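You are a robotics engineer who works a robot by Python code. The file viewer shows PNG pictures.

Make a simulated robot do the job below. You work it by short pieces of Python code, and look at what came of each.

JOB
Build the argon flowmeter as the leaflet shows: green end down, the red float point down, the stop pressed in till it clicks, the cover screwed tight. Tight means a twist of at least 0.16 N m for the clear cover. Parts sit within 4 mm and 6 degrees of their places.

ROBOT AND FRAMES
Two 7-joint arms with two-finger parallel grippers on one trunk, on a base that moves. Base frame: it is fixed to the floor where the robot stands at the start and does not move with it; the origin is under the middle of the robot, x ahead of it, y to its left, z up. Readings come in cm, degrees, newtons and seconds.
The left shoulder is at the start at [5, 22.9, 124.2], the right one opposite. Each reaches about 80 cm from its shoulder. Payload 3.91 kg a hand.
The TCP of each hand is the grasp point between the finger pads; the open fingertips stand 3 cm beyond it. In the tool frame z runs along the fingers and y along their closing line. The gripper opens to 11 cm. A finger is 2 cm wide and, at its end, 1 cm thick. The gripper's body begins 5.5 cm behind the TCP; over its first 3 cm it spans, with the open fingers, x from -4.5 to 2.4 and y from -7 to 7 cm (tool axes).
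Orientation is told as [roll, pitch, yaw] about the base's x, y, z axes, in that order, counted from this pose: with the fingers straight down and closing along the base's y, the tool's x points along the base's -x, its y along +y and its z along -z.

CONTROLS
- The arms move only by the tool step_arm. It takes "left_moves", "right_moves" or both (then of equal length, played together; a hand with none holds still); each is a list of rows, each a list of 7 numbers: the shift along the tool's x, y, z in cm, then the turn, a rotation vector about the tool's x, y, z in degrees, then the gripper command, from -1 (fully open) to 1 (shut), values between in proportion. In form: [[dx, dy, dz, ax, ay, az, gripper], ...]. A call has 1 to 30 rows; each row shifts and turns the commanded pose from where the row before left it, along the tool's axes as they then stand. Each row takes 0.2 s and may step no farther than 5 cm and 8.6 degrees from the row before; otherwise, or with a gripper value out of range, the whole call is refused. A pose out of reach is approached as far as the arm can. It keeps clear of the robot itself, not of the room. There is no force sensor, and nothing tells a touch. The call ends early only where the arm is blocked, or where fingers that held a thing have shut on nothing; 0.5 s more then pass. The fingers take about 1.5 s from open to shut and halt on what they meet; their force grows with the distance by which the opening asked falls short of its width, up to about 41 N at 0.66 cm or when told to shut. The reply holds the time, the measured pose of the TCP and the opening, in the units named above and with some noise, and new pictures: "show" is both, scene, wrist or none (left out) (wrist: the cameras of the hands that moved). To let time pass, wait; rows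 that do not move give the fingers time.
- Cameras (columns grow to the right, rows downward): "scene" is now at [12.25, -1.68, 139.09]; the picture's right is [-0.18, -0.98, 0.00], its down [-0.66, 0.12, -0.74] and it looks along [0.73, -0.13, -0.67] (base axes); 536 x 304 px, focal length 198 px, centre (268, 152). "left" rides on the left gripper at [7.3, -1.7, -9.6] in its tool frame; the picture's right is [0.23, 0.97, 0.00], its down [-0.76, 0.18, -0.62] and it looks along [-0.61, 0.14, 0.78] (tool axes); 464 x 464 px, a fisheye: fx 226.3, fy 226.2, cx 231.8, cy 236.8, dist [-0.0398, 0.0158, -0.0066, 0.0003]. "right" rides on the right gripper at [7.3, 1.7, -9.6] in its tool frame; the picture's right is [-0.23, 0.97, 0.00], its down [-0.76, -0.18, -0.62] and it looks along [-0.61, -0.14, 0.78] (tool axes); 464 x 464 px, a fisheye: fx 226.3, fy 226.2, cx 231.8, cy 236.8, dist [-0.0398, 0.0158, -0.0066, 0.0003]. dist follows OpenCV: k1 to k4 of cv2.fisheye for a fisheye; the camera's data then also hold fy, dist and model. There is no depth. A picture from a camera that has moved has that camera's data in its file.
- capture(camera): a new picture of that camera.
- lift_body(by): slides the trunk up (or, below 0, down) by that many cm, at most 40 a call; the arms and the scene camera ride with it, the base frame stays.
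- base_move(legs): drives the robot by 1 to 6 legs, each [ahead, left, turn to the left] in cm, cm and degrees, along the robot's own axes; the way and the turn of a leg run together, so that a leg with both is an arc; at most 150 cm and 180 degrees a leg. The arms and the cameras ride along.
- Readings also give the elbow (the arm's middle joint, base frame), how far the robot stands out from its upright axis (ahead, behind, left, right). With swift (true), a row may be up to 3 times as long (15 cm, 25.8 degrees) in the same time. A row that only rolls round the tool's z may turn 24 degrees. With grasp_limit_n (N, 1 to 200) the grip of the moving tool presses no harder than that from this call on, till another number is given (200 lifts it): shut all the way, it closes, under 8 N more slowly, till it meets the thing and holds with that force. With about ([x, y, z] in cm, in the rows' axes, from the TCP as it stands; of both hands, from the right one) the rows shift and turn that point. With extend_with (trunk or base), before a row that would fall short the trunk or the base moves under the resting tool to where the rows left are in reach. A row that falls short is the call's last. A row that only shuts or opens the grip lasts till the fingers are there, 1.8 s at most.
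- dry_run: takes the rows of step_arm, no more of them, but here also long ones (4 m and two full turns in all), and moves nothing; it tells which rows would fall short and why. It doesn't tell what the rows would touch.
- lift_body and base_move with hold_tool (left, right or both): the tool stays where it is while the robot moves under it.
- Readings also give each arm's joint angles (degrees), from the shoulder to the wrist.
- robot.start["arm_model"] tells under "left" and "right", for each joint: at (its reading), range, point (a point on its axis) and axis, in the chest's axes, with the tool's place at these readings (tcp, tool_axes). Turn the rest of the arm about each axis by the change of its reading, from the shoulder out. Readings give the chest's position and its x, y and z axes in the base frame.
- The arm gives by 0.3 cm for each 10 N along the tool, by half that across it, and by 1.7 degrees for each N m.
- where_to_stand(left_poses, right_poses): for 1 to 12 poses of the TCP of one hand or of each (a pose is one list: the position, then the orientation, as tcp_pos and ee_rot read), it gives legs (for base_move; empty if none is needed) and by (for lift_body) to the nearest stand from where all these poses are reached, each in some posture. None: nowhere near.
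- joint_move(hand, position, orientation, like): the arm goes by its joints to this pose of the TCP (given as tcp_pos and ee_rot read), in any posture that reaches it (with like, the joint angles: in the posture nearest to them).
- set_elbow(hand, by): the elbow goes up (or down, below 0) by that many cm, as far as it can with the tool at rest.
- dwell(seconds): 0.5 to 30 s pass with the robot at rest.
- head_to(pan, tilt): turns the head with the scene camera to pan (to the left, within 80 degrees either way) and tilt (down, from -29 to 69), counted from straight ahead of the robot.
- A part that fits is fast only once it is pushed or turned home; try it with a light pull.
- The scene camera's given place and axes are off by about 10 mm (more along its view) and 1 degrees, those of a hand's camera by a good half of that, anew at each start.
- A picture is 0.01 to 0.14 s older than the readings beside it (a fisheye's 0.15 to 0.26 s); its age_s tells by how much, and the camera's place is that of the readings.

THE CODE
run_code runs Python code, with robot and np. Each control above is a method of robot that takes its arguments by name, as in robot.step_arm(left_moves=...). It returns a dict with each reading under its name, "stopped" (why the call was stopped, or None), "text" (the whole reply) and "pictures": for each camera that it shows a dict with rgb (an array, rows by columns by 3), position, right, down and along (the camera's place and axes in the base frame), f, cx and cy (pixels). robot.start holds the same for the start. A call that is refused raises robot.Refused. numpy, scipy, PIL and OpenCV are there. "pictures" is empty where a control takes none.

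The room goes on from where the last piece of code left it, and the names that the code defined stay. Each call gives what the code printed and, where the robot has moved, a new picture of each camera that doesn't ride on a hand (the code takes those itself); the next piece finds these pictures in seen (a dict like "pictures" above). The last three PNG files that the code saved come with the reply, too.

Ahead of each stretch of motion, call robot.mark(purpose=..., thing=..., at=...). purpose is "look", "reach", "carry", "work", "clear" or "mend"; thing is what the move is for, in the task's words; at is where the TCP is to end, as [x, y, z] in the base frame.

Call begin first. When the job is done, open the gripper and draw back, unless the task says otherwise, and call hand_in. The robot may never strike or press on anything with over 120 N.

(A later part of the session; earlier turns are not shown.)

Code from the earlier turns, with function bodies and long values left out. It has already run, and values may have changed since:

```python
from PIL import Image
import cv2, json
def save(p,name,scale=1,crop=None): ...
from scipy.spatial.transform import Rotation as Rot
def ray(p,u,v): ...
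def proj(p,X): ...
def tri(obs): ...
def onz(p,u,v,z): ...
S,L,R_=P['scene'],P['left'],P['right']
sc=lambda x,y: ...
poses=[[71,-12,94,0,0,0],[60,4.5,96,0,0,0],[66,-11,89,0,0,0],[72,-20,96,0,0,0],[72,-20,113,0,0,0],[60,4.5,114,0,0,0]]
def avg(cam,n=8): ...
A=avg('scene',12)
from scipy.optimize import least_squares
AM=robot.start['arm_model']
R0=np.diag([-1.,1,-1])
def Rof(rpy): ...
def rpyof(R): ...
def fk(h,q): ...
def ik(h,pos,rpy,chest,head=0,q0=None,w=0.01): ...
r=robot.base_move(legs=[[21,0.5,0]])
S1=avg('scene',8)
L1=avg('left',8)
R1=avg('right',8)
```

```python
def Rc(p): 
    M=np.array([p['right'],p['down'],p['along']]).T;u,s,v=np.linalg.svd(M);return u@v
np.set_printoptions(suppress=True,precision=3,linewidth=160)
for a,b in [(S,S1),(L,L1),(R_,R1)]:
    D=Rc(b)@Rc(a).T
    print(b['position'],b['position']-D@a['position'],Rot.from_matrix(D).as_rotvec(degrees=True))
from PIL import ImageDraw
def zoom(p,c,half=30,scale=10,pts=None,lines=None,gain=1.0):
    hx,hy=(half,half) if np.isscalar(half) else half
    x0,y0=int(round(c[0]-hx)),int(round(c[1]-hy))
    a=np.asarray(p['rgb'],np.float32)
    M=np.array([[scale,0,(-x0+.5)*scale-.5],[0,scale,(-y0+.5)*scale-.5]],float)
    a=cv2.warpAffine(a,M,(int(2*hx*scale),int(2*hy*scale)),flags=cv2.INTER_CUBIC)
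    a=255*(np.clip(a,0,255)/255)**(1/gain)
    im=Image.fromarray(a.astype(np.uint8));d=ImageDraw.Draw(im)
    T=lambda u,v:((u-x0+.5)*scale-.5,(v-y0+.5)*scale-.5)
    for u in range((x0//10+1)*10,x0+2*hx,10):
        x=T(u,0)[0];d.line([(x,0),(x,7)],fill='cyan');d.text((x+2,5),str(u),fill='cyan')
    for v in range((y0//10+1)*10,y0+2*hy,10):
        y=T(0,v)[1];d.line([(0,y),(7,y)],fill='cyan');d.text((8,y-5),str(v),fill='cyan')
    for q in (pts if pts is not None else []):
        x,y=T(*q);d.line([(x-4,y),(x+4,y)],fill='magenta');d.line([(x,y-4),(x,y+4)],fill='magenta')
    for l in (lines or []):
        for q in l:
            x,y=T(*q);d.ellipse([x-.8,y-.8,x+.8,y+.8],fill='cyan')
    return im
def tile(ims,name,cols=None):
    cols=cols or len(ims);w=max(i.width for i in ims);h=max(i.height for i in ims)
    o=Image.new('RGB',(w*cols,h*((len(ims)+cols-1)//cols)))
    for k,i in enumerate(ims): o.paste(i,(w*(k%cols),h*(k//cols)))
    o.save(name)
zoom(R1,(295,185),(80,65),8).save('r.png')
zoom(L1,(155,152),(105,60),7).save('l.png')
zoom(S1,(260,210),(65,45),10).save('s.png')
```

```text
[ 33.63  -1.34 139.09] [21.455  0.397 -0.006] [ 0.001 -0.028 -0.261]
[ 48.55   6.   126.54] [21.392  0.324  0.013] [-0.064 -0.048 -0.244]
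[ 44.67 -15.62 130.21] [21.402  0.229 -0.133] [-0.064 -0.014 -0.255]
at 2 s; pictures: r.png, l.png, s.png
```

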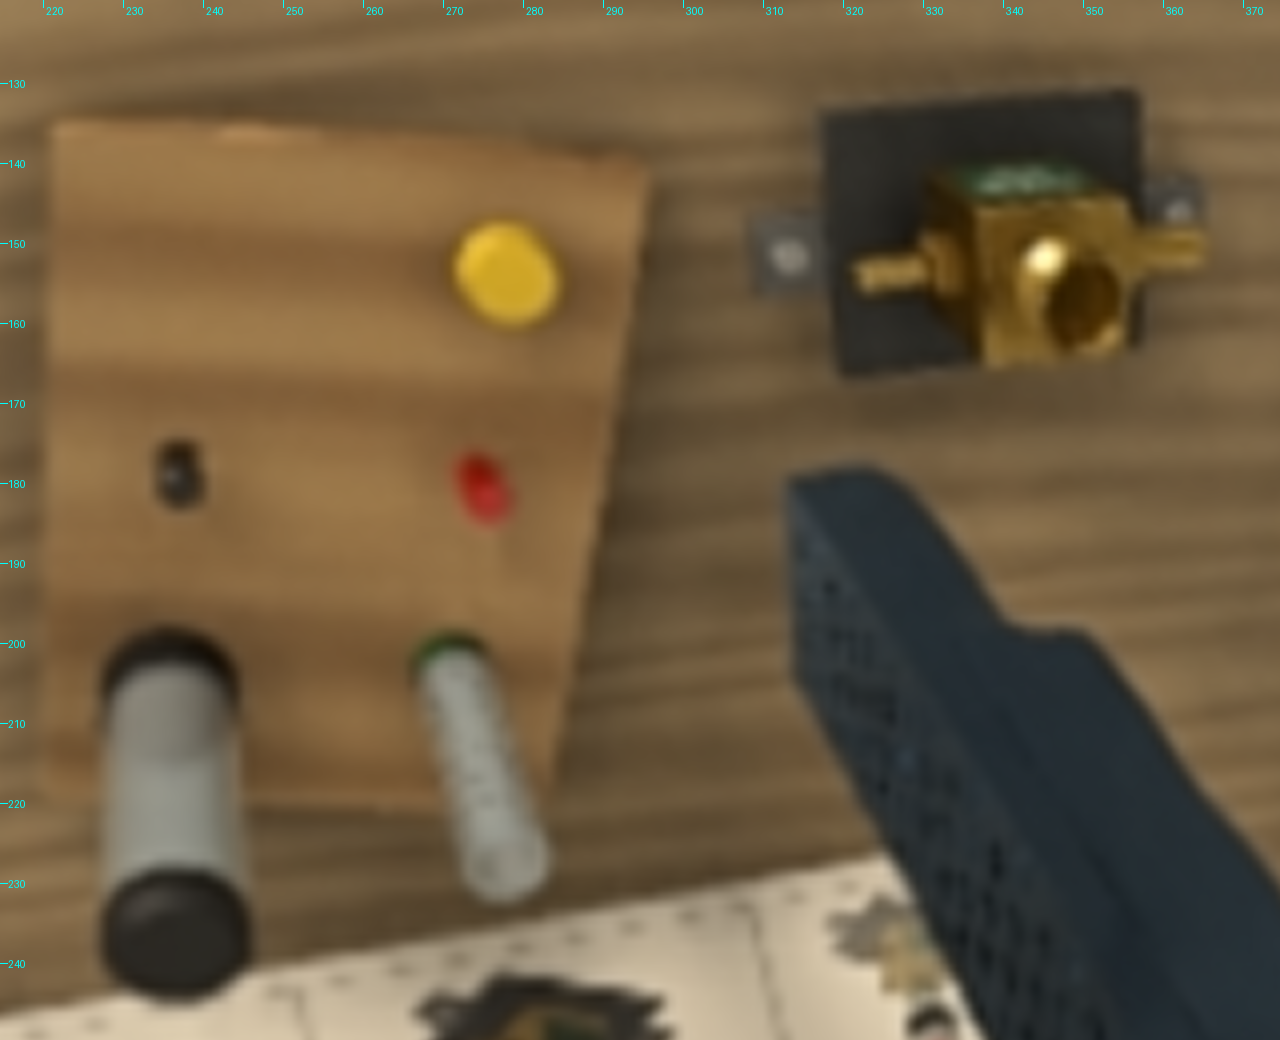

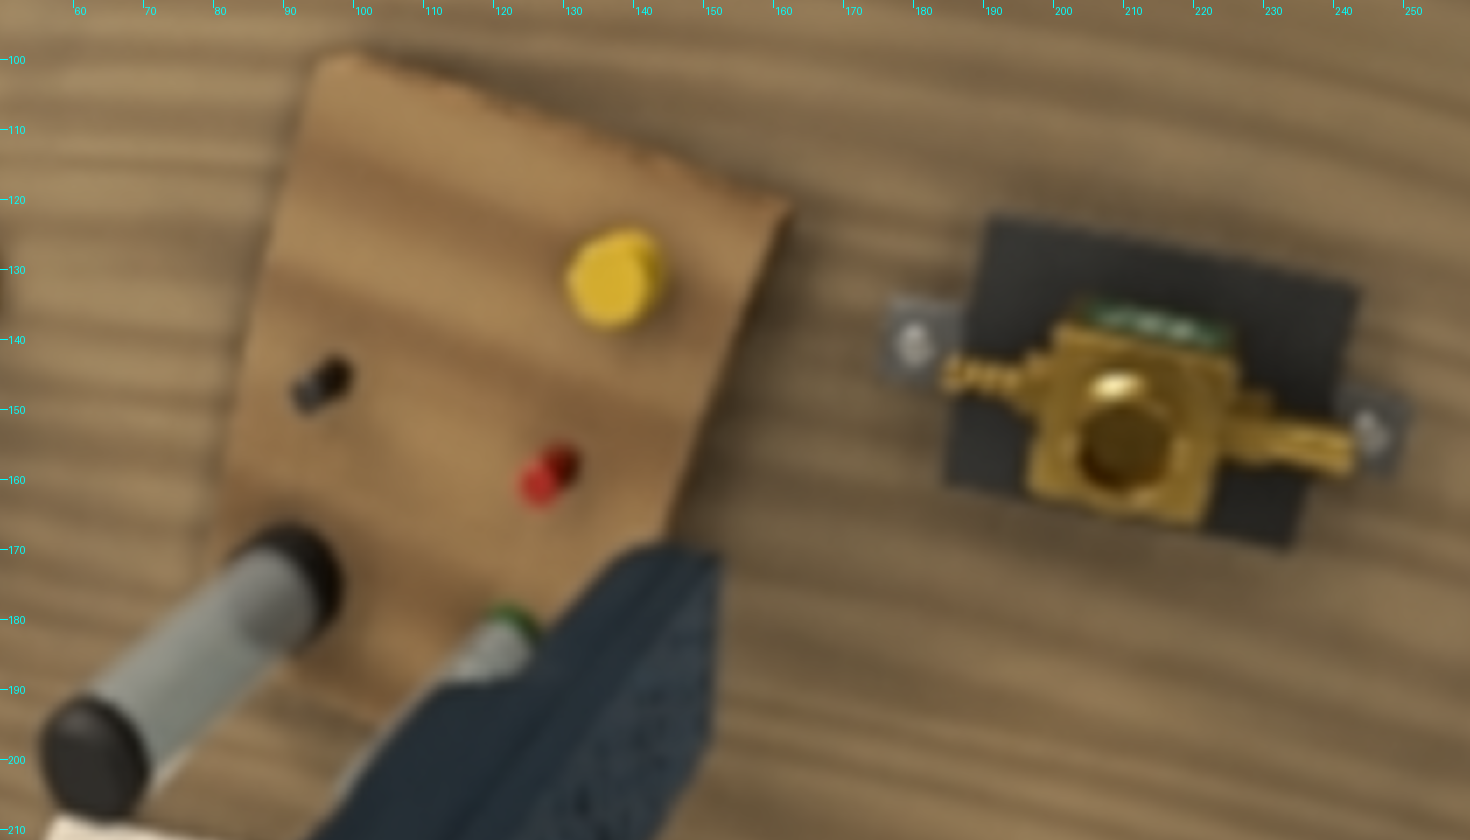

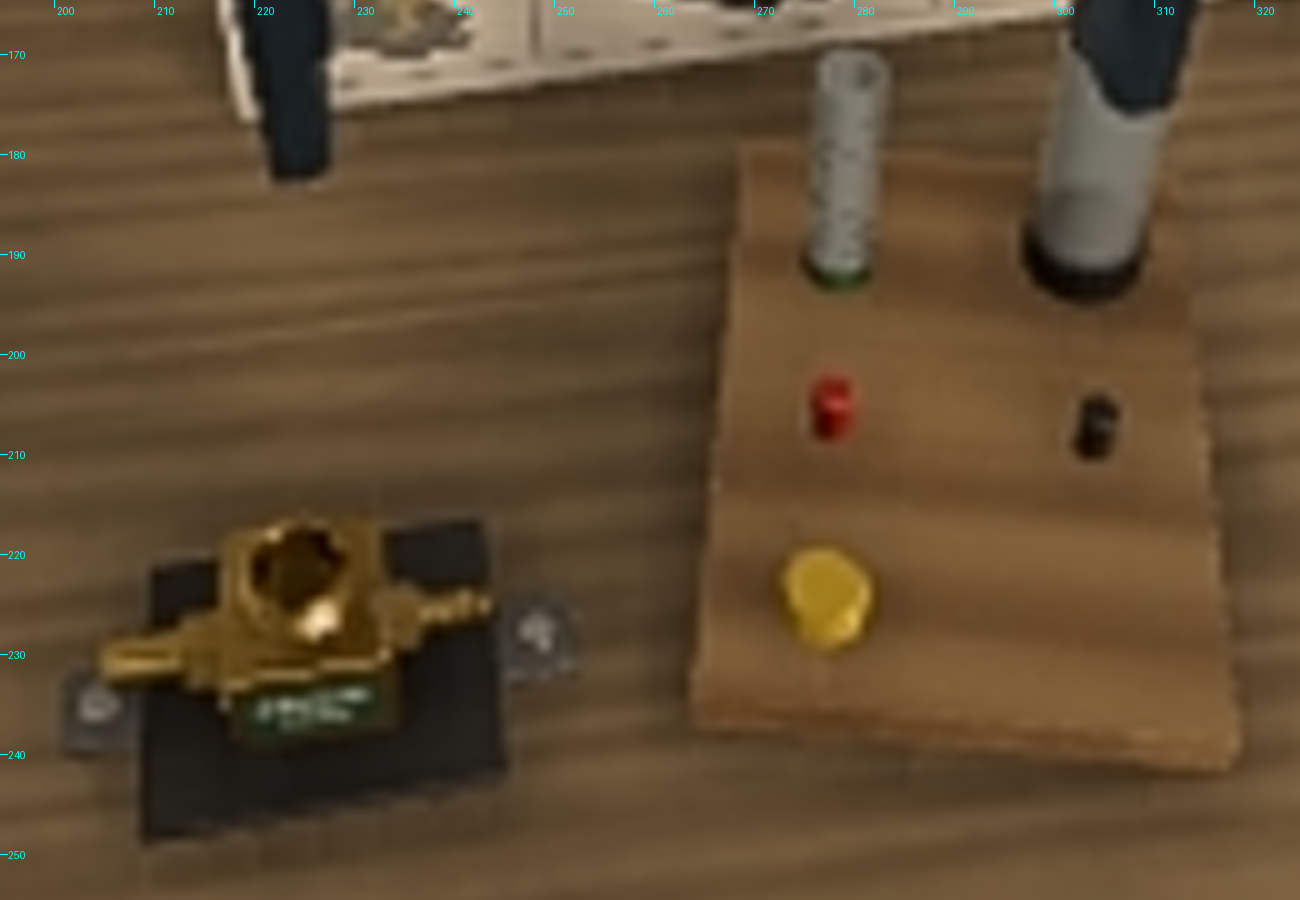

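```python
O={'socket':[(R1,350.2,157.5),(L1,210.3,155.3),(S1,224.4,221.2),(L,110+582/7-.5,190+432/7-.5)],
'yellowtop':[(R1,278.8,154.8),(L1,136.3,132.2),(S1,276.8,223),(R_,220+553/8-.5,200+290/8-.5)],
'redtop':[(R1,275.6,182.5),(L1,126.5,160.8),(S1,277.8,203.8),(R_,220+523/8-.5,200+441/8-.5)],
'tubetop':[(R1,277.8,227.5),(S1,279.8,172),(S,200+604/9-.5,55+678/9-.5)],
'tubebase':[(R1,270.9,202.7),(S1,278.4,190.8),(L1,121.8,182.8)],
'covertop':[(R1,236.7,237.5),(L1,62,200.5),(S,200+801/9-.5,55+634/9-.5)],
'coverbase':[(R1,235.9,205.5),(L1,90.8,174.8),(S1,303,189.8)],
'boltR':[(R1,313.3,151.5),(L1,180.2,140.5),(S1,248.3,227.6),(L,110+425/7-.5,190+287/7-.5),(R_,220+776/8-.5,200+231/8-.5)],
'boltL':[(R1,362,146),(L1,245.3,153),(S1,204.3,235),(L,110+787/7-.5,190+353/7-.5)],
'plate':[(R1,317.2,133.5),(L1,191,122),(S1,245.3,241.8)]}
for k,o in O.items(): print(k,tri(o), tri([x for x in o if x[0].get('model')]) if sum(1 for x in o if x[0].get('model'))>1 else '')
zoom(R1,(240,240),(170,80),4,gain=1.6).save('r.png')
```

```text
socket (array([61.22,  4.91, 90.43]), [0.24, 0.58, 0.6, 0.15]) (array([61.08,  4.86, 90.27]), [0.32, 0.42, 0.11])
yellowtop (array([59.88, -9.46, 87.18]), [0.2, 0.61, 0.89, 0.36]) (array([59.62, -9.69, 87.23]), [0.28, 0.38, 0.16])
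redtop (array([ 65.73, -11.03,  87.54]), [0.23, 0.56, 0.84, 0.27]) (array([ 65.47, -11.25,  87.64]), [0.25, 0.33, 0.09])
tubetop (array([ 72.54, -12.35,  94.6 ]), [0.54, 0.18, 0.42]) 
tubebase (array([ 71.06, -12.43,  86.7 ]), [0.47, 0.79, 0.42]) (array([ 71.08, -12.86,  86.23]), [0.15, 0.15])
covertop (array([ 69.49, -20.16,  98.39]), [0.52, 0.26, 0.61]) (array([ 69.76, -20.7 ,  98.01]), [0.21, 0.21])
coverbase (array([ 69.76, -20.18,  87.18]), [0.47, 0.34, 0.72]) (array([ 69.84, -20.69,  86.66]), [0.13, 0.13])
boltR (array([61.21, -1.37, 84.69]), [0.18, 0.61, 0.86, 0.1, 0.28]) (array([61.  , -1.52, 84.72]), [0.23, 0.44, 0.13, 0.19])
boltL (array([61.12, 11.18, 84.87]), [0.31, 0.56, 0.75, 0.13]) (array([60.96, 11.14, 84.64]), [0.26, 0.37, 0.16])
plate (array([57.12,  0.06, 85.22]), [0.46, 0.62, 0.73]) (array([57.04, -0.04, 84.17]), [0.34, 0.34])
at 2 s; pictures: r.png
```

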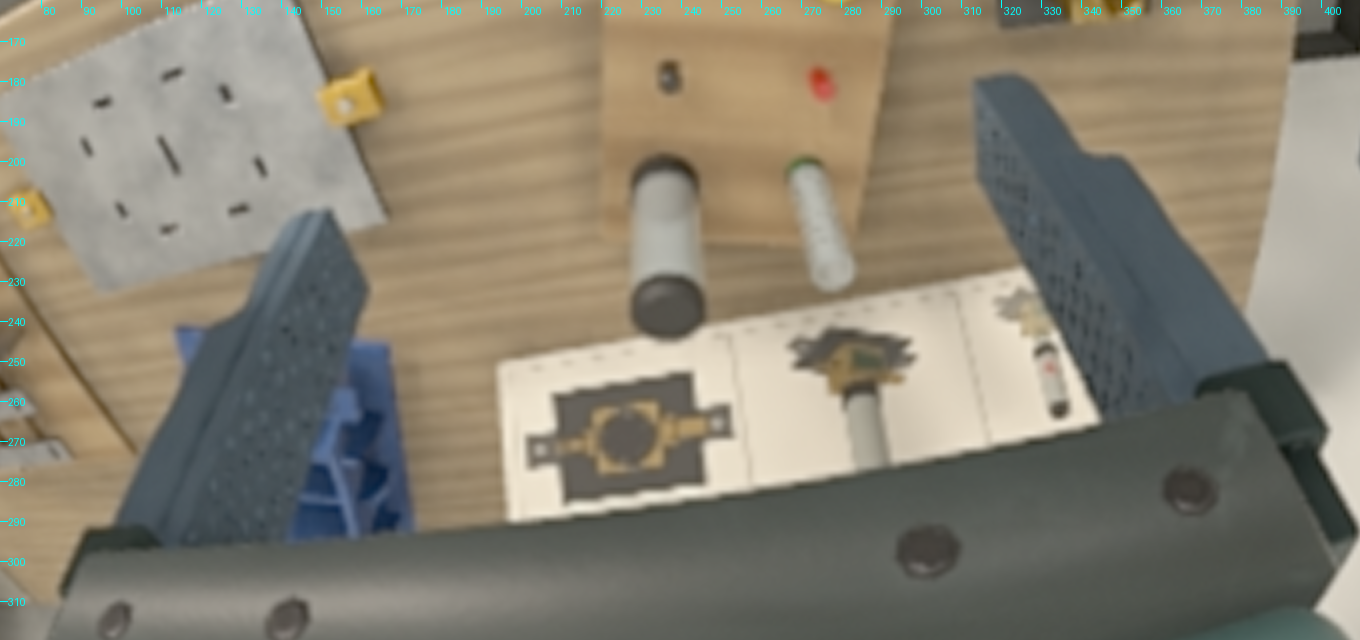

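```python
from scipy.spatial.transform import Slerp
CMD={'right':[np.array([51.82,-17.35,120.72]),Rof([0.05,-0.05,-0.33]),-1.0],
     'left':[np.array([55.93,7.6,116.98]),Rof([-0.15,-0.05,-0.3]),-1.0]}
gw=lambda w:1-2*w/11.
def bez(P,t):
    P=[np.array(p,float) for p in P]
    while len(P)>1: P=[(1-t)*a+t*b for a,b in zip(P[:-1],P[1:])]
    return P[0]
def plan(h,pos,rpy=None,g=None,via=(),n=None,step=2.5,ease=True):
    p0,Ra,g0=CMD[h];Rb=Ra if rpy is None else Rof(rpy);g=g0 if g is None else g
    ts=np.linspace(0,1,300);C=np.array([bez([p0,*via,pos],t) for t in ts])
    s=np.r_[0,np.cumsum(np.linalg.norm(np.diff(C,axis=0),axis=1))]
    rv=Rot.from_matrix(Ra.T@Rb).as_rotvec()
    if n is None: n=int(max(2,np.ceil(s[-1]/step),np.ceil(np.degrees(np.linalg.norm(rv))/6)))
    rows=[];p=p0;R=Ra
    for i in range(1,n+1):
        u=i/n
        if ease: u=0.4*u+0.6*(3*u*u-2*u**3)
        q=np.array([np.interp(u*s[-1],s,C[:,k]) for k in range(3)]) if s[-1]>1e-9 else p0
        Q=Ra@Rot.from_rotvec(rv*u).as_matrix()
        rows.append([float(x) for x in [*(R.T@(q-p)),*Rot.from_matrix(R.T@Q).as_rotvec(degrees=True),g]]);p,R=q,Q
    return rows
LOG=[]
def run(right=None,left=None,**kw):
    global last
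    a={}
    if right: a['right_moves']=right
    if left: a['left_moves']=left
    r=robot.step_arm(**a,**kw);last=r
    for h,rows in (('right',right),('left',left)):
        if not rows: continue
        p,R,g=CMD[h]
        for w in rows: p=p+R@np.array(w[:3]);R=R@Rot.from_rotvec(w[3:6],degrees=True).as_matrix();g=w[6]
        CMD[h]=[p,R,g]
        print(h,'cmd',p.round(2),rpyof(R).round(1),'read',r[h+'_tcp_pos'],r[h+'_ee_rot'],'diff',(np.array(r[h+'_tcp_pos'])-p).round(2),'w',r[h+'_width'],'q',r[h+'_joint angles'],'stopped',r['stopped'],'t',r['clock'])
    LOG.append((r,{k:[np.copy(x) for x in v] for k,v in CMD.items()}))
    if r['stopped']: print(r['text'])
    return r
lr=plan('left',[65,15,97],[-90,0,0],gw(2),via=[[60,16,112]],n=15)
rr=plan('right',[67,-13.3,107],[0,0,0],gw(4.5),via=[[62,-14.5,115]],n=15)
print(robot.dry_run(left_moves=lr,right_moves=rr)['text'])
print(ik('left',[65,15,97],[-90,0,0],np.array([21.4,.3,124.2])))
# finger tips in the right camera
tp,tR=CMD['right'][:2]
pts=[proj(R1,tp+tR@np.array([x,y,z])) for x in(-1,1) for y in (-5.5,5.5) for z in (3,0)]
print(np.array(pts))
tile([zoom(R1,(145,240),40,8,pts,gain=1.8),zoom(R1,(330,205),40,8,pts,gain=1.8)],'r.png')
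```

```text
every row is in reach
(array([ 21.514,  41.193, -34.53 ,  82.667, 138.764, -70.183,  -8.187]), np.float64(0.004971917583966659), array([ 36.766,  42.763, 102.411]))
[[160.434 232.537]
 [149.367 261.736]
 [315.228 203.123]
 [330.391 230.142]
 [149.265 209.849]
 [134.765 237.448]
 [314.056 176.125]
 [331.467 199.728]]
at 2 s; pictures: scene, r.png
```

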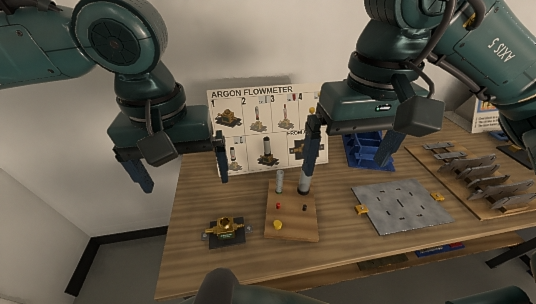

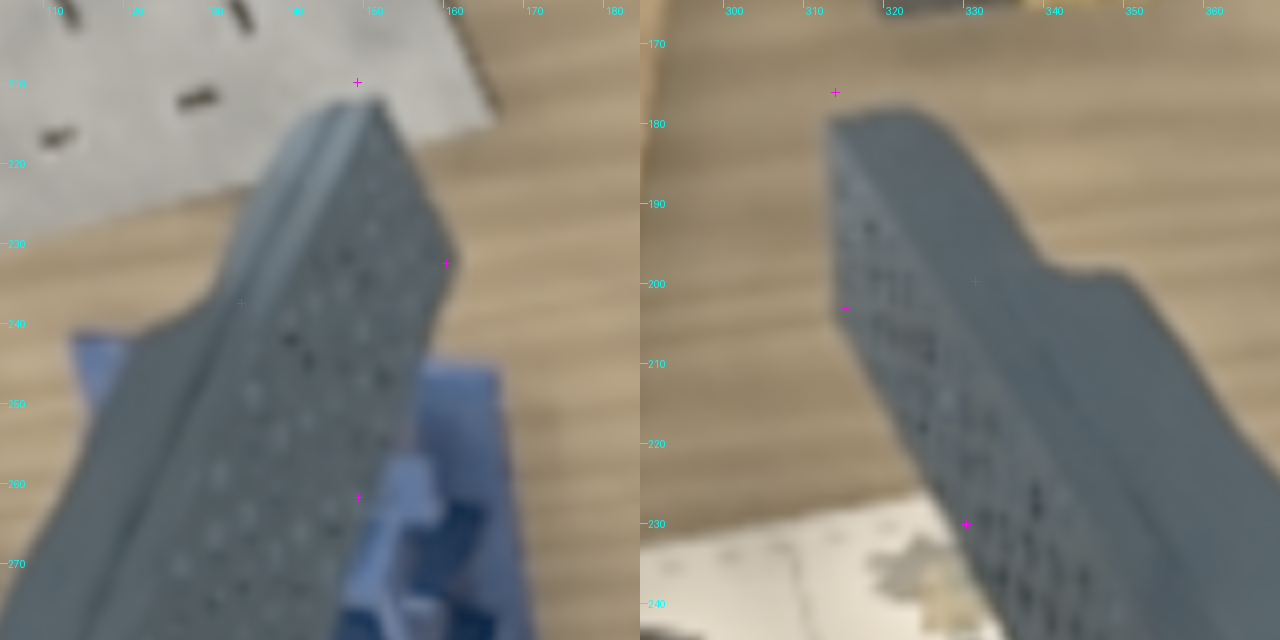

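```python
robot.mark(purpose="reach",thing="tube with the green end",at=[71.1,-12.7,95.2])
r=run(right=rr,left=lr);print(r['text'])
V={'R0':R_,'R1':R1,'L0':L,'L1':L1,'S0':S,'S1':S1}
def snap(k,cams='RL',n=6):
    for c in cams:
        h={'R':'right','L':'left','S':'scene'}[c];p=avg(h,n);p.pop('last');p['read']={a:b for a,b in last.items() if a not in('pictures','text')}
        p['cmd']={a:[np.copy(x) for x in b] for a,b in CMD.items()};V[c+str(k)]=p
snap(2,'RLS')
save(V['R2'],'r.png',2.5);save(V['L2'],'l.png',2.5)
```

```text
right cmd [ 67.  -13.3 107. ] [ 0.  0. -0.] read [66.93, -13.28, 107.06] [-0.1, 0.2, 0.0] diff [-0.07  0.02  0.06] w 4.48 q [89.1, 36.2, -85.6, 101.1, -89.8, 94.1, -115.5] stopped None t 5.6
left cmd [65. 15. 97.] [-90.   0.   0.] read [65.08, 14.92, 96.95] [-90.1, 0.2, 0.2] diff [ 0.08 -0.08 -0.05] w 1.98 q [30.8, 48.7, -52.8, 82.9, 154.2, -64.2, -17.7] stopped None t 5.6
clock: 5.6
left_tcp_pos: [65.08, 14.92, 96.95]
left_ee_rot: [-90.1, 0.2, 0.2]
left_width: 1.98
left_joint angles: [30.8, 48.7, -52.8, 82.9, 154.2, -64.2, -17.7]
left_elbow: [38.63, 45.44, 106.27]
right_tcp_pos: [66.93, -13.28, 107.06]
right_ee_rot: [-0.1, 0.2, 0.0]
right_width: 4.48
right_joint angles: [89.1, 36.2, -85.6, 101.1, -89.8, 94.1, -115.5]
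right_elbow: [52.39, -39.38, 124.18]
left joints allow a turn about the tool's z of: [170.0, -190.0]
right joints allow a turn about the tool's z of: [280.0, -50.0]
trunk travel left (down, up): [-46.2, 4.1]
robot x, y, heading: [21.66, 0.28, -0.3]
stands out: [50.3, 29.5, 52.2, 45.7]
chest position: [21.37, 0.41, 124.08]
chest axes: [[1.0, -0.0045, 0.0001], [0.0045, 1.0, 0.0], [-0.0001, 0.0, 1.0]]
head pan, tilt: [-10.3, 42.1]
at 6 s; pictures: scene, r.png, l.png
```

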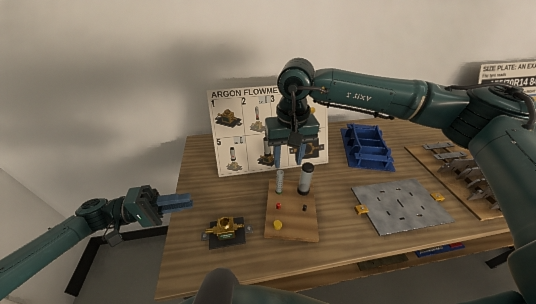

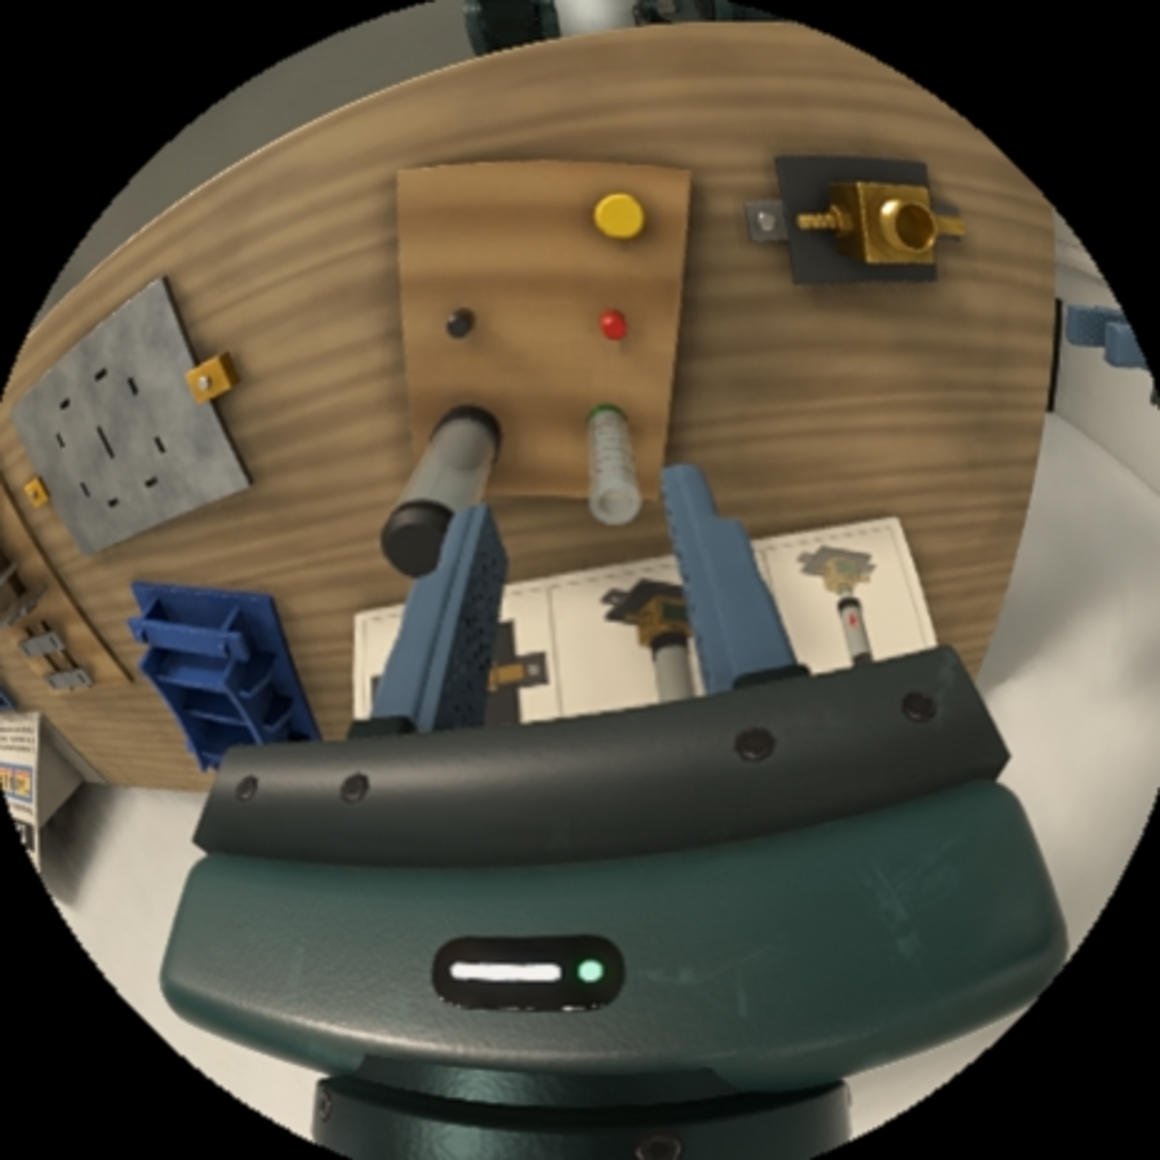

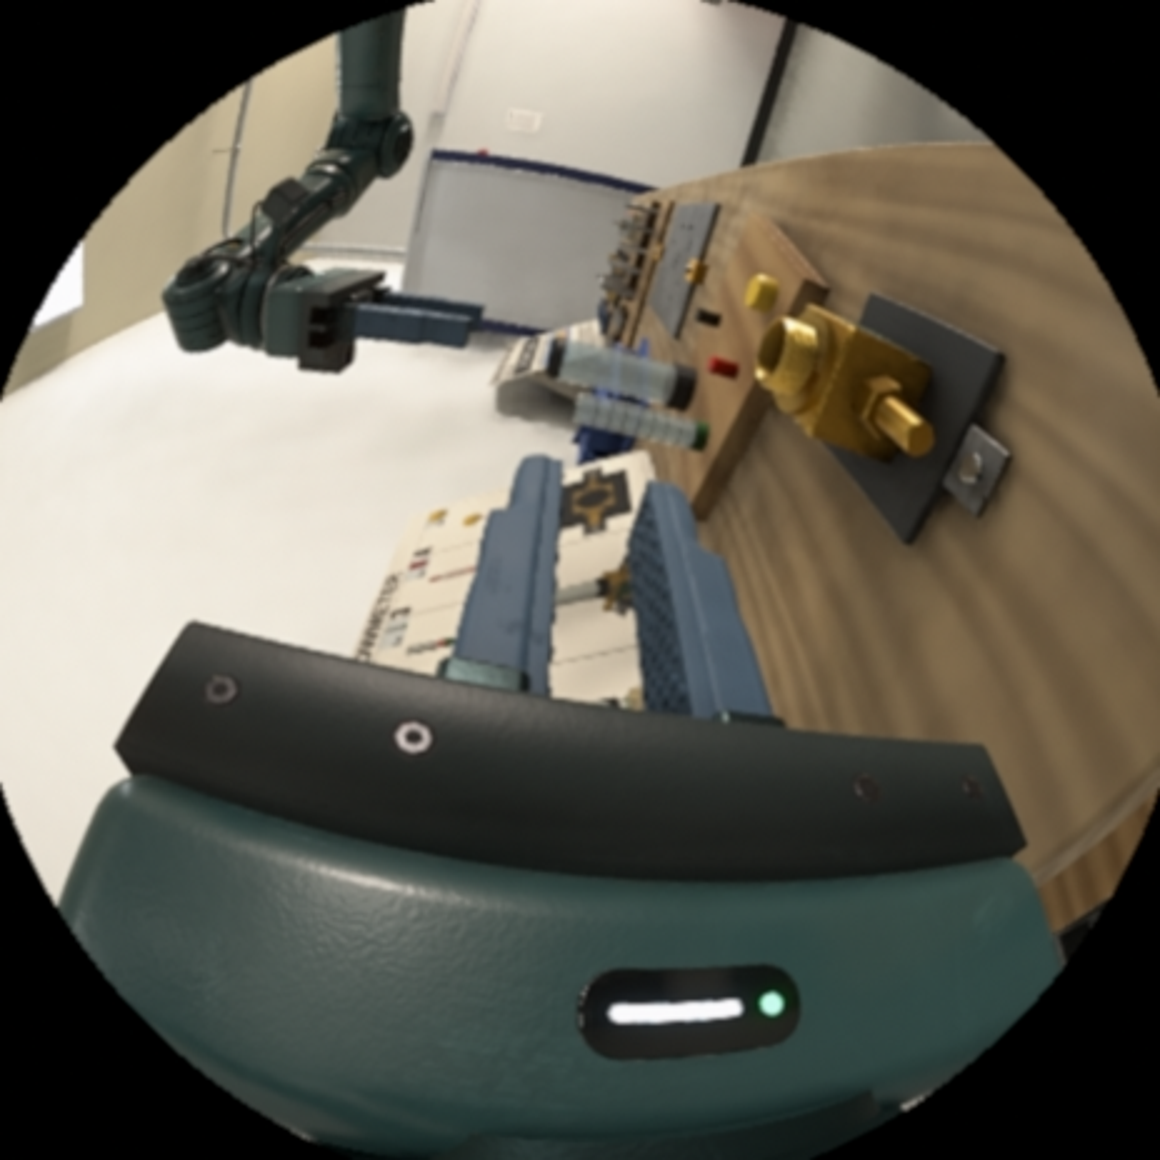

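```python
R2,L2=V['R2'],V['L2']
zoom(R2,(220,150),(75,95),8,gain=1.3).save('r.png')
zoom(R2,(343,88),(50,35),12,gain=1.3).save('r2.png')
zoom(L2,(295,150),(115,75),7,gain=1.3).save('l.png')
```

```text
at 6 s; pictures: r.png, r2.png, l.png
```

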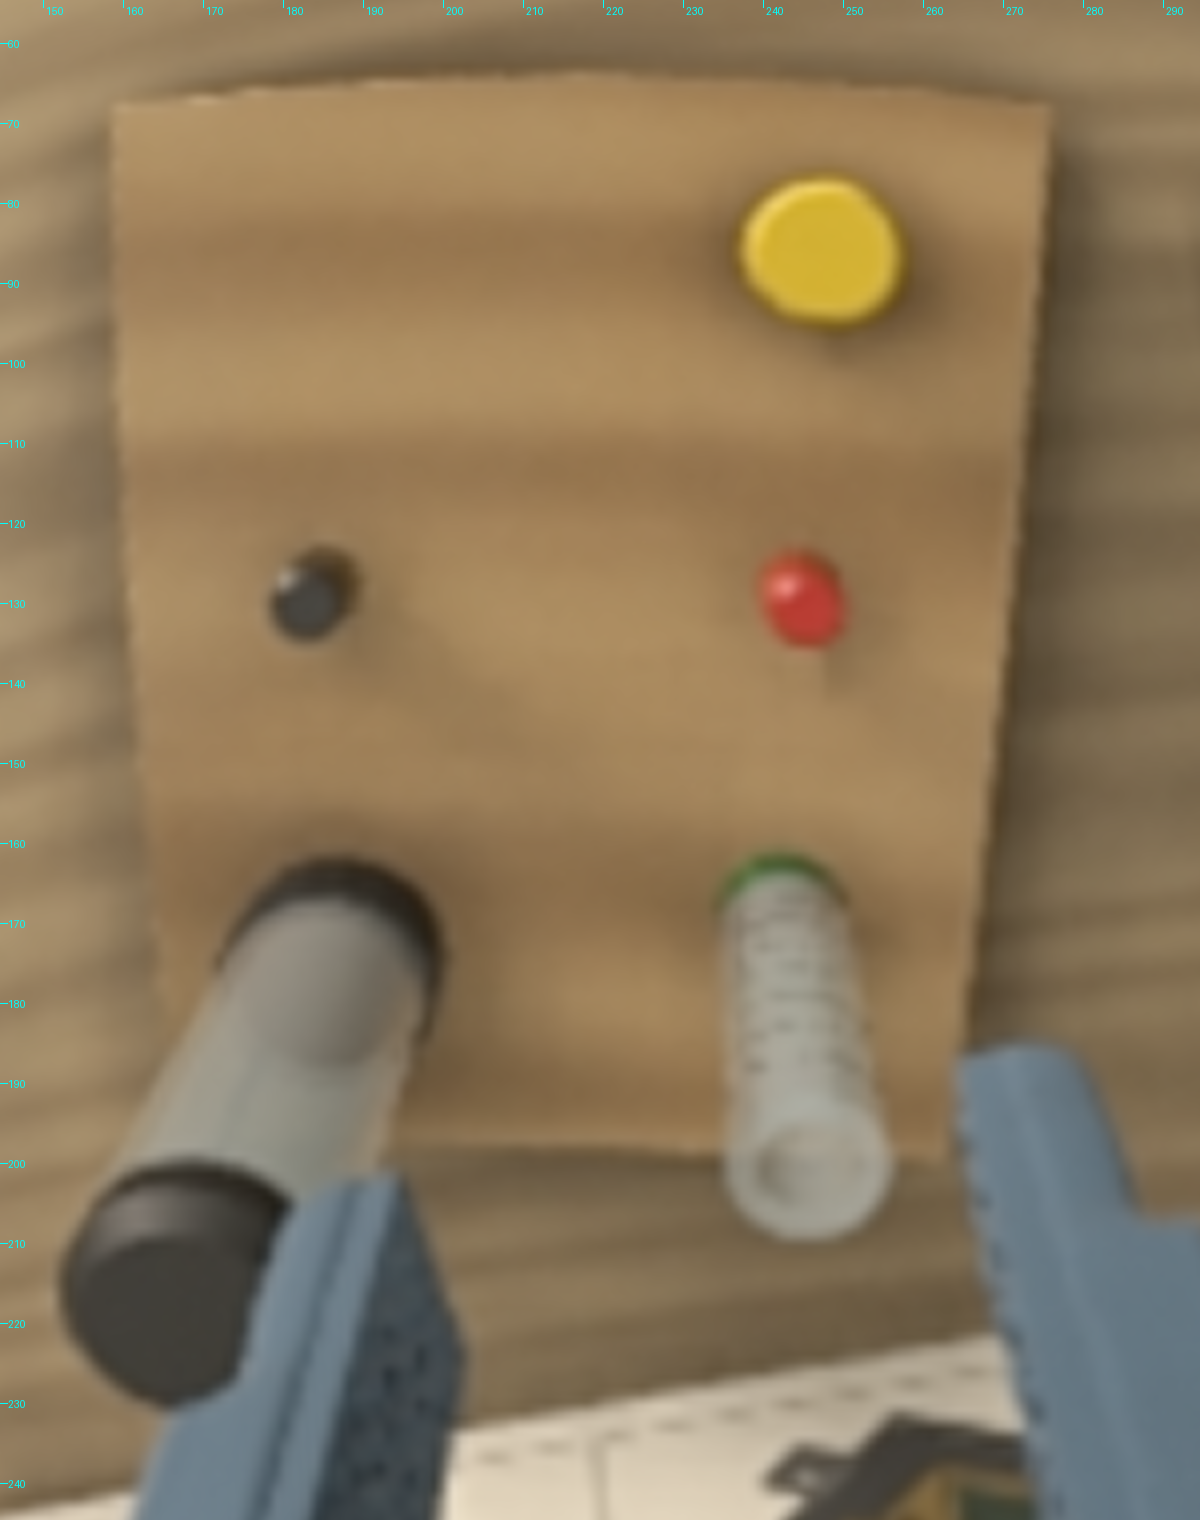

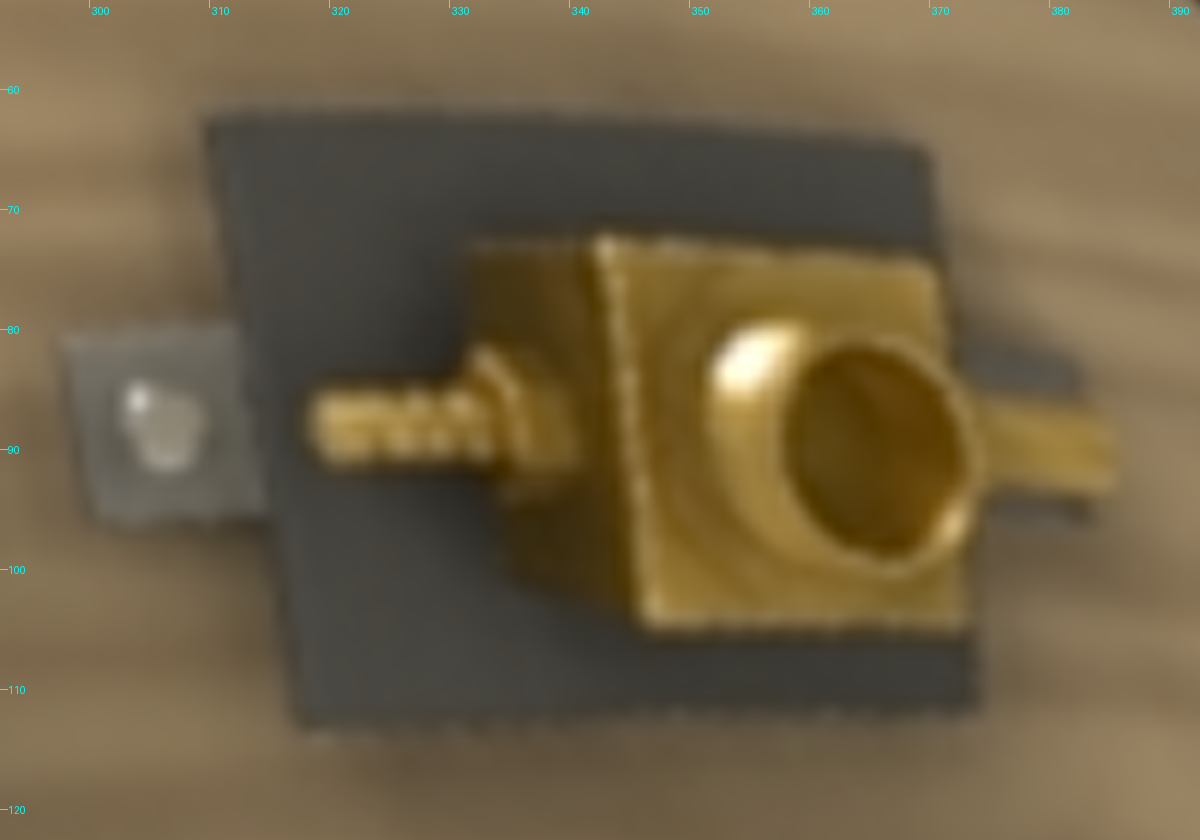

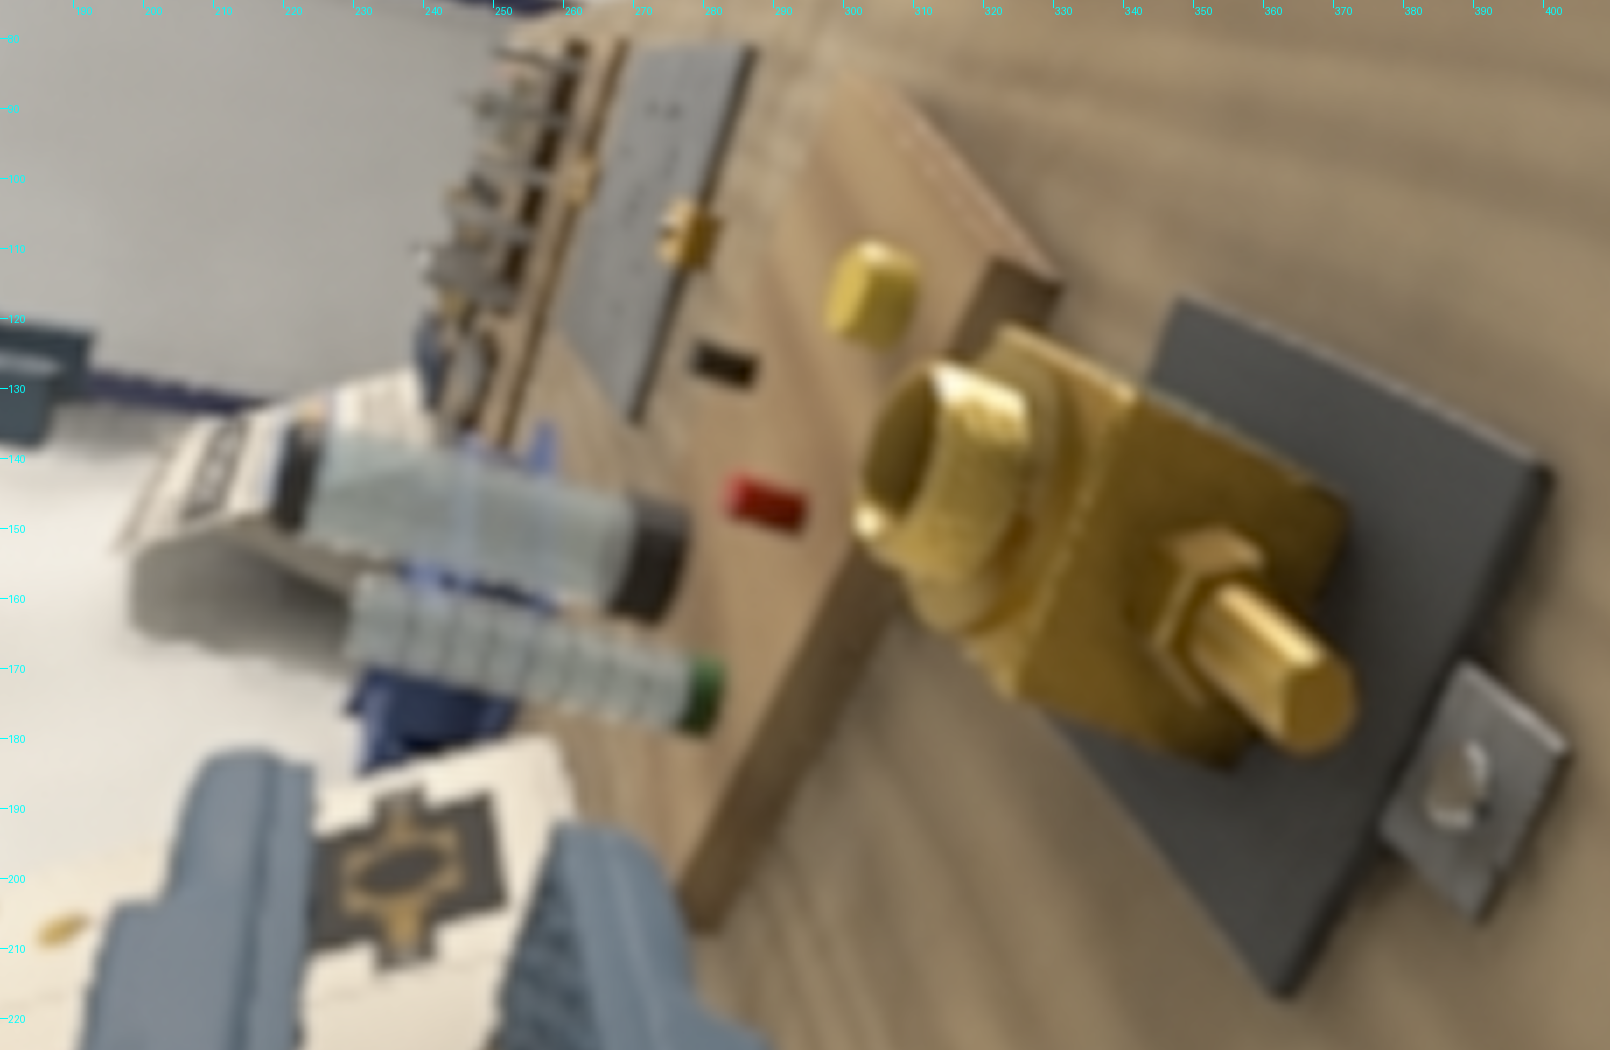

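```python
Z={'R1':(215,120,8),'L1':(50,92,7),'S1':(195,165,10),'R2a':(145,55,8),'R2b':(293,53,12),'L2':(180,75,7),'L0':(110,190,7),'R0':(220,200,8)}
OBS=[]
def zc(z,X,Y): x0,y0,s=Z[z];return (x0+(X+.5)/s-.5,y0+(Y+.5)/s-.5)
def add(name,sig=0.5,**kw):
    for z,(X,Y) in kw.items(): OBS.append((z.rstrip('abc'),name,*zc(z,X,Y),sig))
add('pFR',R1=(826,112),L1=(988,214),R2b=(222,119),L2=(1180,294),S1=(507,768))
add('pFL',R1=(1139,90),L1=(1361,287),R2b=(930,149),L2=(1540,462),S1=(140,838))
add('pBR',R1=(843,378),L1=(943,484),R2b=(315,733),S1=(483,519))
add('pBL',R1=(1143,345),L1=(1293,550),R2b=(982,710),L2=(1272,992),S1=(149,568))
add('cFR',R1=(976,198),L1=(1057,322),R2b=(600,238),L2=(1005,322))
add('cFL',R1=(1125,192),L1=(1238,362),R2b=(936,264),L2=(1137,393))
add('cBR',R1=(984,367),L1=(1027,490),R2b=(648,628))
add('cBL',L1=(1203,527),R2b=(970,628),L2=(1014,695))
add('socket',.3,R1=(1085,303),L1=(1125,447),R2b=(877,450),L2=(902,447),S1=(298,567),L0=(582,432))
add('yellow',.3,R1=(512,281),L1=(607,285),R2a=(824,250),L2=(846,289),S1=(823,583),R0=(553,290))
add('red',.3,R1=(488,504),L1=(539,485),R2a=(808,607),L2=(737,497),S1=(833,392),R0=(523,441))
add('tube',.4,R1=(506,862),R2a=(808,1164),L2=(357,623),S1=(853,76))
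add('cover',.5,R1=(177,942),L1=(88,763),L2=(283,474),R2a=(168,1320))
add('bFL',.6,R1=(652,172),R2a=(1054,104),L2=(992,257),S1=(692,705))
add('bFR',.6,R1=(50,124),R2a=(110,104),S1=(1243,750))
add('boltR',.4,R1=(791,257),L1=(914,343),R2b=(168,430),S1=(538,630),L0=(425,287),R0=(776,231))
add('boltL',.4,R1=(1180,212),L1=(1370,431),L2=(1452,785),S1=(98,704),L0=(787,353))
# tool-fixed: (view, sign x, y, u, v)
TOOL=[('R1',-1,-5.5,162,232.3),('R1',1,-5.5,152,211.7),('R1',1,5.5,313,179.5),('R1',-1,5.5,313.5,204),
('R2',1,-2.24,*zc('R2a',400,1172)),('R2',-1,-2.24,*zc('R2a',468,1355)),('R2',1,2.24,*zc('R2a',957,1058)),
('L2',1,-.99,*zc('L2',313,768)),('L2',1,.99,*zc('L2',556,826)),('L1',1,-5.5,*zc('L1',722,553)),('L1',-1,-5.5,*zc('L1',713,735))]
def darkc(p,uv,r=4):
    g=np.asarray(p['rgb'],float).mean(2);uv=np.array(uv,float)
    for it in range(6):
        yy,xx=np.mgrid[:g.shape[0],:g.shape[1]];m=np.hypot(xx-uv[0],yy-uv[1])<r
        bg=np.percentile(g[m],75);w=np.clip(bg*.85-g[m],0,None)
        if w.sum()<20: return None
        uv=np.array([(xx[m]*w).sum(),(yy[m]*w).sum()])/w.sum()
    return uv
SL=[onz(R2,*darkc(R2,(x/2.5,y/2.5),5),84.6) for x,y in [(100,374),(133,385),(160,444),(151,482),(113,502),(85,490),(60,440),(65,403)]]
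def addslots(k,p=None):
    p=p or V[k]
    for i,X in enumerate(SL):
        q=proj(p,X)
        if not(6<q[0]<458 and 6<q[1]<458): continue
        c=darkc(p,q,4.5)
        if c is not None and np.linalg.norm(c-q)<3.5: OBS.append((k,'slot%d'%i,*c,.3));print(k,i,(c-q).round(1),end='; ')
for k in ['R1','R2']: addslots(k)
MNT={'R':(np.array([7.3,1.7,-9.6]),None),'L':(np.array([7.3,-1.7,-9.6]),None)}
for c,h in (('R','right'),('L','left')):
    rd=V[c+'2']['read'];Rt=Rof(rd[h+'_ee_rot']);print('\n',c,Rt.T@(V[c+'2']['position']-rd[h+'_tcp_pos']),Rt.T@Rc(V[c+'2']))
    rd=robot.start;Rt=Rof(rd[h+'_ee_rot']);print(c,Rt.T@(V[c+'0']['position']-rd[h+'_tcp_pos']),Rt.T@Rc(V[c+'0']))
```

```text
R1 0 [-0.3  0.2]; R1 1 [-0.4 -0.2]; R1 2 [-0.2  0.1]; R1 3 [-0.1  0.2]; R1 4 [-0.5  0. ]; R1 5 [-0.3 -0. ]; R1 6 [-0.2  0.1]; R1 7 [-0.1  0.1]; R2 0 [ 0. -0.]; R2 1 [0. 0.]; R2 2 [-0.  0.]; R2 3 [0. 0.]; R2 4 [-0. -0.]; R2 5 [0. 0.]; R2 6 [0. 0.]; R2 7 [0. 0.]; 
 R [ 7.173  1.803 -9.458] [[-0.225 -0.762 -0.608]
 [ 0.974 -0.177 -0.14 ]
 [-0.001 -0.623  0.782]]
R [ 7.123  1.788 -9.49 ] [[-0.225 -0.762 -0.607]
 [ 0.974 -0.177 -0.14 ]
 [-0.001 -0.623  0.782]]

 L [ 7.252 -1.702 -9.802] [[ 0.225 -0.763 -0.606]
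 [ 0.974  0.178  0.138]
 [ 0.003 -0.621  0.784]]
L [ 7.323 -1.66  -9.524] [[ 0.227 -0.762 -0.607]
 [ 0.974  0.176  0.143]
 [-0.002 -0.623  0.782]]
at 6 s; pictures: none, as the robot has not moved
```

```python
def orth(M): u,s,v=np.linalg.svd(M);return u@v
MNT={'R':(np.array([7.3,1.7,-9.6]),orth(np.array([[-.2255,-.762,-.607],[.974,-.1765,-.1405],[0,-.623,.782]]))),
     'L':(np.array([7.3,-1.7,-9.6]),orth(np.array([[.2255,-.762,-.607],[.974,.1765,.1405],[0,-.623,.782]]))),
     'S':(np.zeros(3),np.eye(3))}
rd1={'left_tcp_pos':[55.97,7.59,116.98],'left_ee_rot':[-.1,-.1,-.4],'right_tcp_pos':[51.83,-17.25,120.69],'right_ee_rot':[.1,-.1,-.3]}
for c in 'RL': V[c+'0']['read']=robot.start;V[c+'1']['read']=rd1
HN={'R':'right','L':'left'}
def toolpose(k):
    p=V[k];c=k[0];t,M=MNT[c];R=Rc(p)@M.T;x=p['position']-R@t
    if c=='S': return x,R
    h=HN[c];xs=[x,np.array(p['read'][h+'_tcp_pos'])];Rs=[R,Rof(p['read'][h+'_ee_rot'])]
    return np.mean(xs,0),orth(np.mean(Rs,0))
rv=lambda d:Rot.from_rotvec(d,degrees=True).as_matrix()
def mkcam(k,m,d,tp=None):
    x,R=tp or toolpose(k);x=x+d[:3];R=rv(d[3:])@R;t,M=MNT[k[0]]
    C=R@rv(m[3:])@M;q=dict(V[k]);q.update(position=x+R@(t+m[:3]),right=C[:,0],down=C[:,1],along=C[:,2],tool=(x,R));return q
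def BA(verbose=True):
    global MM,C,PT,FA
    views=sorted({o[0] for o in OBS}|{t[0] for t in TOOL});names=sorted({o[1] for o in OBS})
    names=[n for n in names if sum(o[1]==n for o in OBS)>1];ob=[o for o in OBS if o[1] in names]
    TP={k:toolpose(k) for k in views}
    X0=np.array([tri([(V[o[0]],o[2],o[3]) for o in ob if o[1]==n])[0] for n in names]);nv=len(views)
    G={k:([names.index(o[1]) for o in ob if o[0]==k],np.array([o[2:5] for o in ob if o[0]==k]).reshape(-1,3)) for k in views}
    def un(x):
        m=dict(zip('RLS',x[:18].reshape(3,6)));d=x[18:18+6*nv].reshape(nv,6);X=x[18+6*nv:-2].reshape(-1,3)
        return m,d,X,{k:mkcam(k,m[k[0]],d[i],TP[k]) for i,k in enumerate(views)}
    def f(x,rep=False):
        m,d,X,cs=un(x);r=[]
        for c in 'RL': r+=[m[c][:3]/.35,m[c][3:]/.4]
        r+=[m['S'][:3]/1,m['S'][3:]/.8,(d[:,:3]/.06).ravel(),(d[:,3:]/.08).ravel(),[(x[-2]-1)/.15,(x[-1]-3)/.05]]
        for k in views:
            i,o=G[k]
            if len(i)==0: continue
            e=proj(cs[k],X[i])-o[:,:2];r.append((e/o[:,2:]).ravel())
            if rep: print(k,'rms',np.sqrt((e**2).mean()).round(2),'d',d[views.index(k)].round(2),[(names[a],b.round(1).tolist()) for a,b in zip(i,e) if np.abs(b).max()>.9])
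        for k,s,y,u,v in TOOL:
            t,R=cs[k]['tool'];e=proj(cs[k],t+R@np.array([s*x[-2],y,x[-1]]))-[u,v];r.append(e/.5)
            if rep and verbose>1: print(' tool',k,s,y,e.round(1))
        return np.concatenate(r)
    s=least_squares(f,np.r_[np.zeros(18+6*nv),X0.ravel(),.95,3],loss='soft_l1',f_scale=2)
    MM,d,X,C=un(s.x);PT=dict(zip(names,X));FA=s.x[-2:]
    if verbose:
        f(s.x,True);print(MM,FA)
        for n in names:
            if not n.startswith(('slot','_')): print(n,PT[n].round(2))
BA(2)
```

```text
L0 rms 0.18 d [ 0.01 -0.01  0.01 -0.01 -0.02 -0.01] []
L1 rms 0.3 d [ 0.01 -0.05  0.02 -0.06 -0.03 -0.  ] []
L2 rms 0.33 d [-0.01  0.02 -0.11  0.09 -0.   -0.07] []
R0 rms 0.16 d [ 0.04  0.    0.03  0.01 -0.07 -0.01] []
R1 rms 0.27 d [ 0.01 -0.04 -0.02 -0.02  0.   -0.05] [('cover', [-0.5, 0.9])]
R2 rms 0.2 d [-0.06  0.09  0.04  0.01  0.04  0.12] []
S1 rms 0.25 d [-0.   -0.    0.   -0.01  0.    0.  ] []
 tool R1 -1 -5.5 [-0.3 -0.2]
 tool R1 1 -5.5 [-0.3 -0.3]
 tool R1 1 5.5 [-0.2  0.1]
 tool R1 -1 5.5 [ 0.1 -0.1]
 tool R2 1 -2.24 [0.7 0.1]
 tool R2 -1 -2.24 [ 0.4 -0.2]
 tool R2 1 2.24 [-0.6  0.7]
 tool L2 1 -0.99 [ 0.8 -0.2]
 tool L2 1 0.99 [-2.4 -1.5]
 tool L1 1 -5.5 [0.3 0.5]
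 tool L1 -1 -5.5 [-0.1  0.5]
{'R': array([ 0.223, -0.076, -0.199, -0.126, -0.443, -0.397]), 'L': array([-0.618, -0.231,  0.096,  0.105,  0.055, -0.415]), 'S': array([ 0.313, -0.185, -1.388,  0.05 ,  0.27 , -0.522])} [0.933 2.911]
bFL [57.82 -5.4  86.7 ]
bFR [ 53.93 -19.96  86.22]
boltL [61.1  10.86 85.53]
boltR [61.11 -1.5  85.48]
cBL [63.24  6.93 89.31]
cBR [63.3   2.51 89.37]
cFL [58.91  6.88 89.3 ]
cFR [58.84  2.47 89.36]
cover [ 70.16 -20.66  98.45]
pBL [64.93  9.65 85.44]
pBR [65.02 -0.16 85.37]
pFL [57.2   9.63 85.37]
pFR [57.2  -0.16 85.44]
red [ 65.54 -11.06  88.37]
socket [61.04  4.68 91.07]
tube [ 71.38 -12.61  95.9 ]
yellow [59.78 -9.59 87.95]
at 6 s; pictures: none, as the robot has not moved
```

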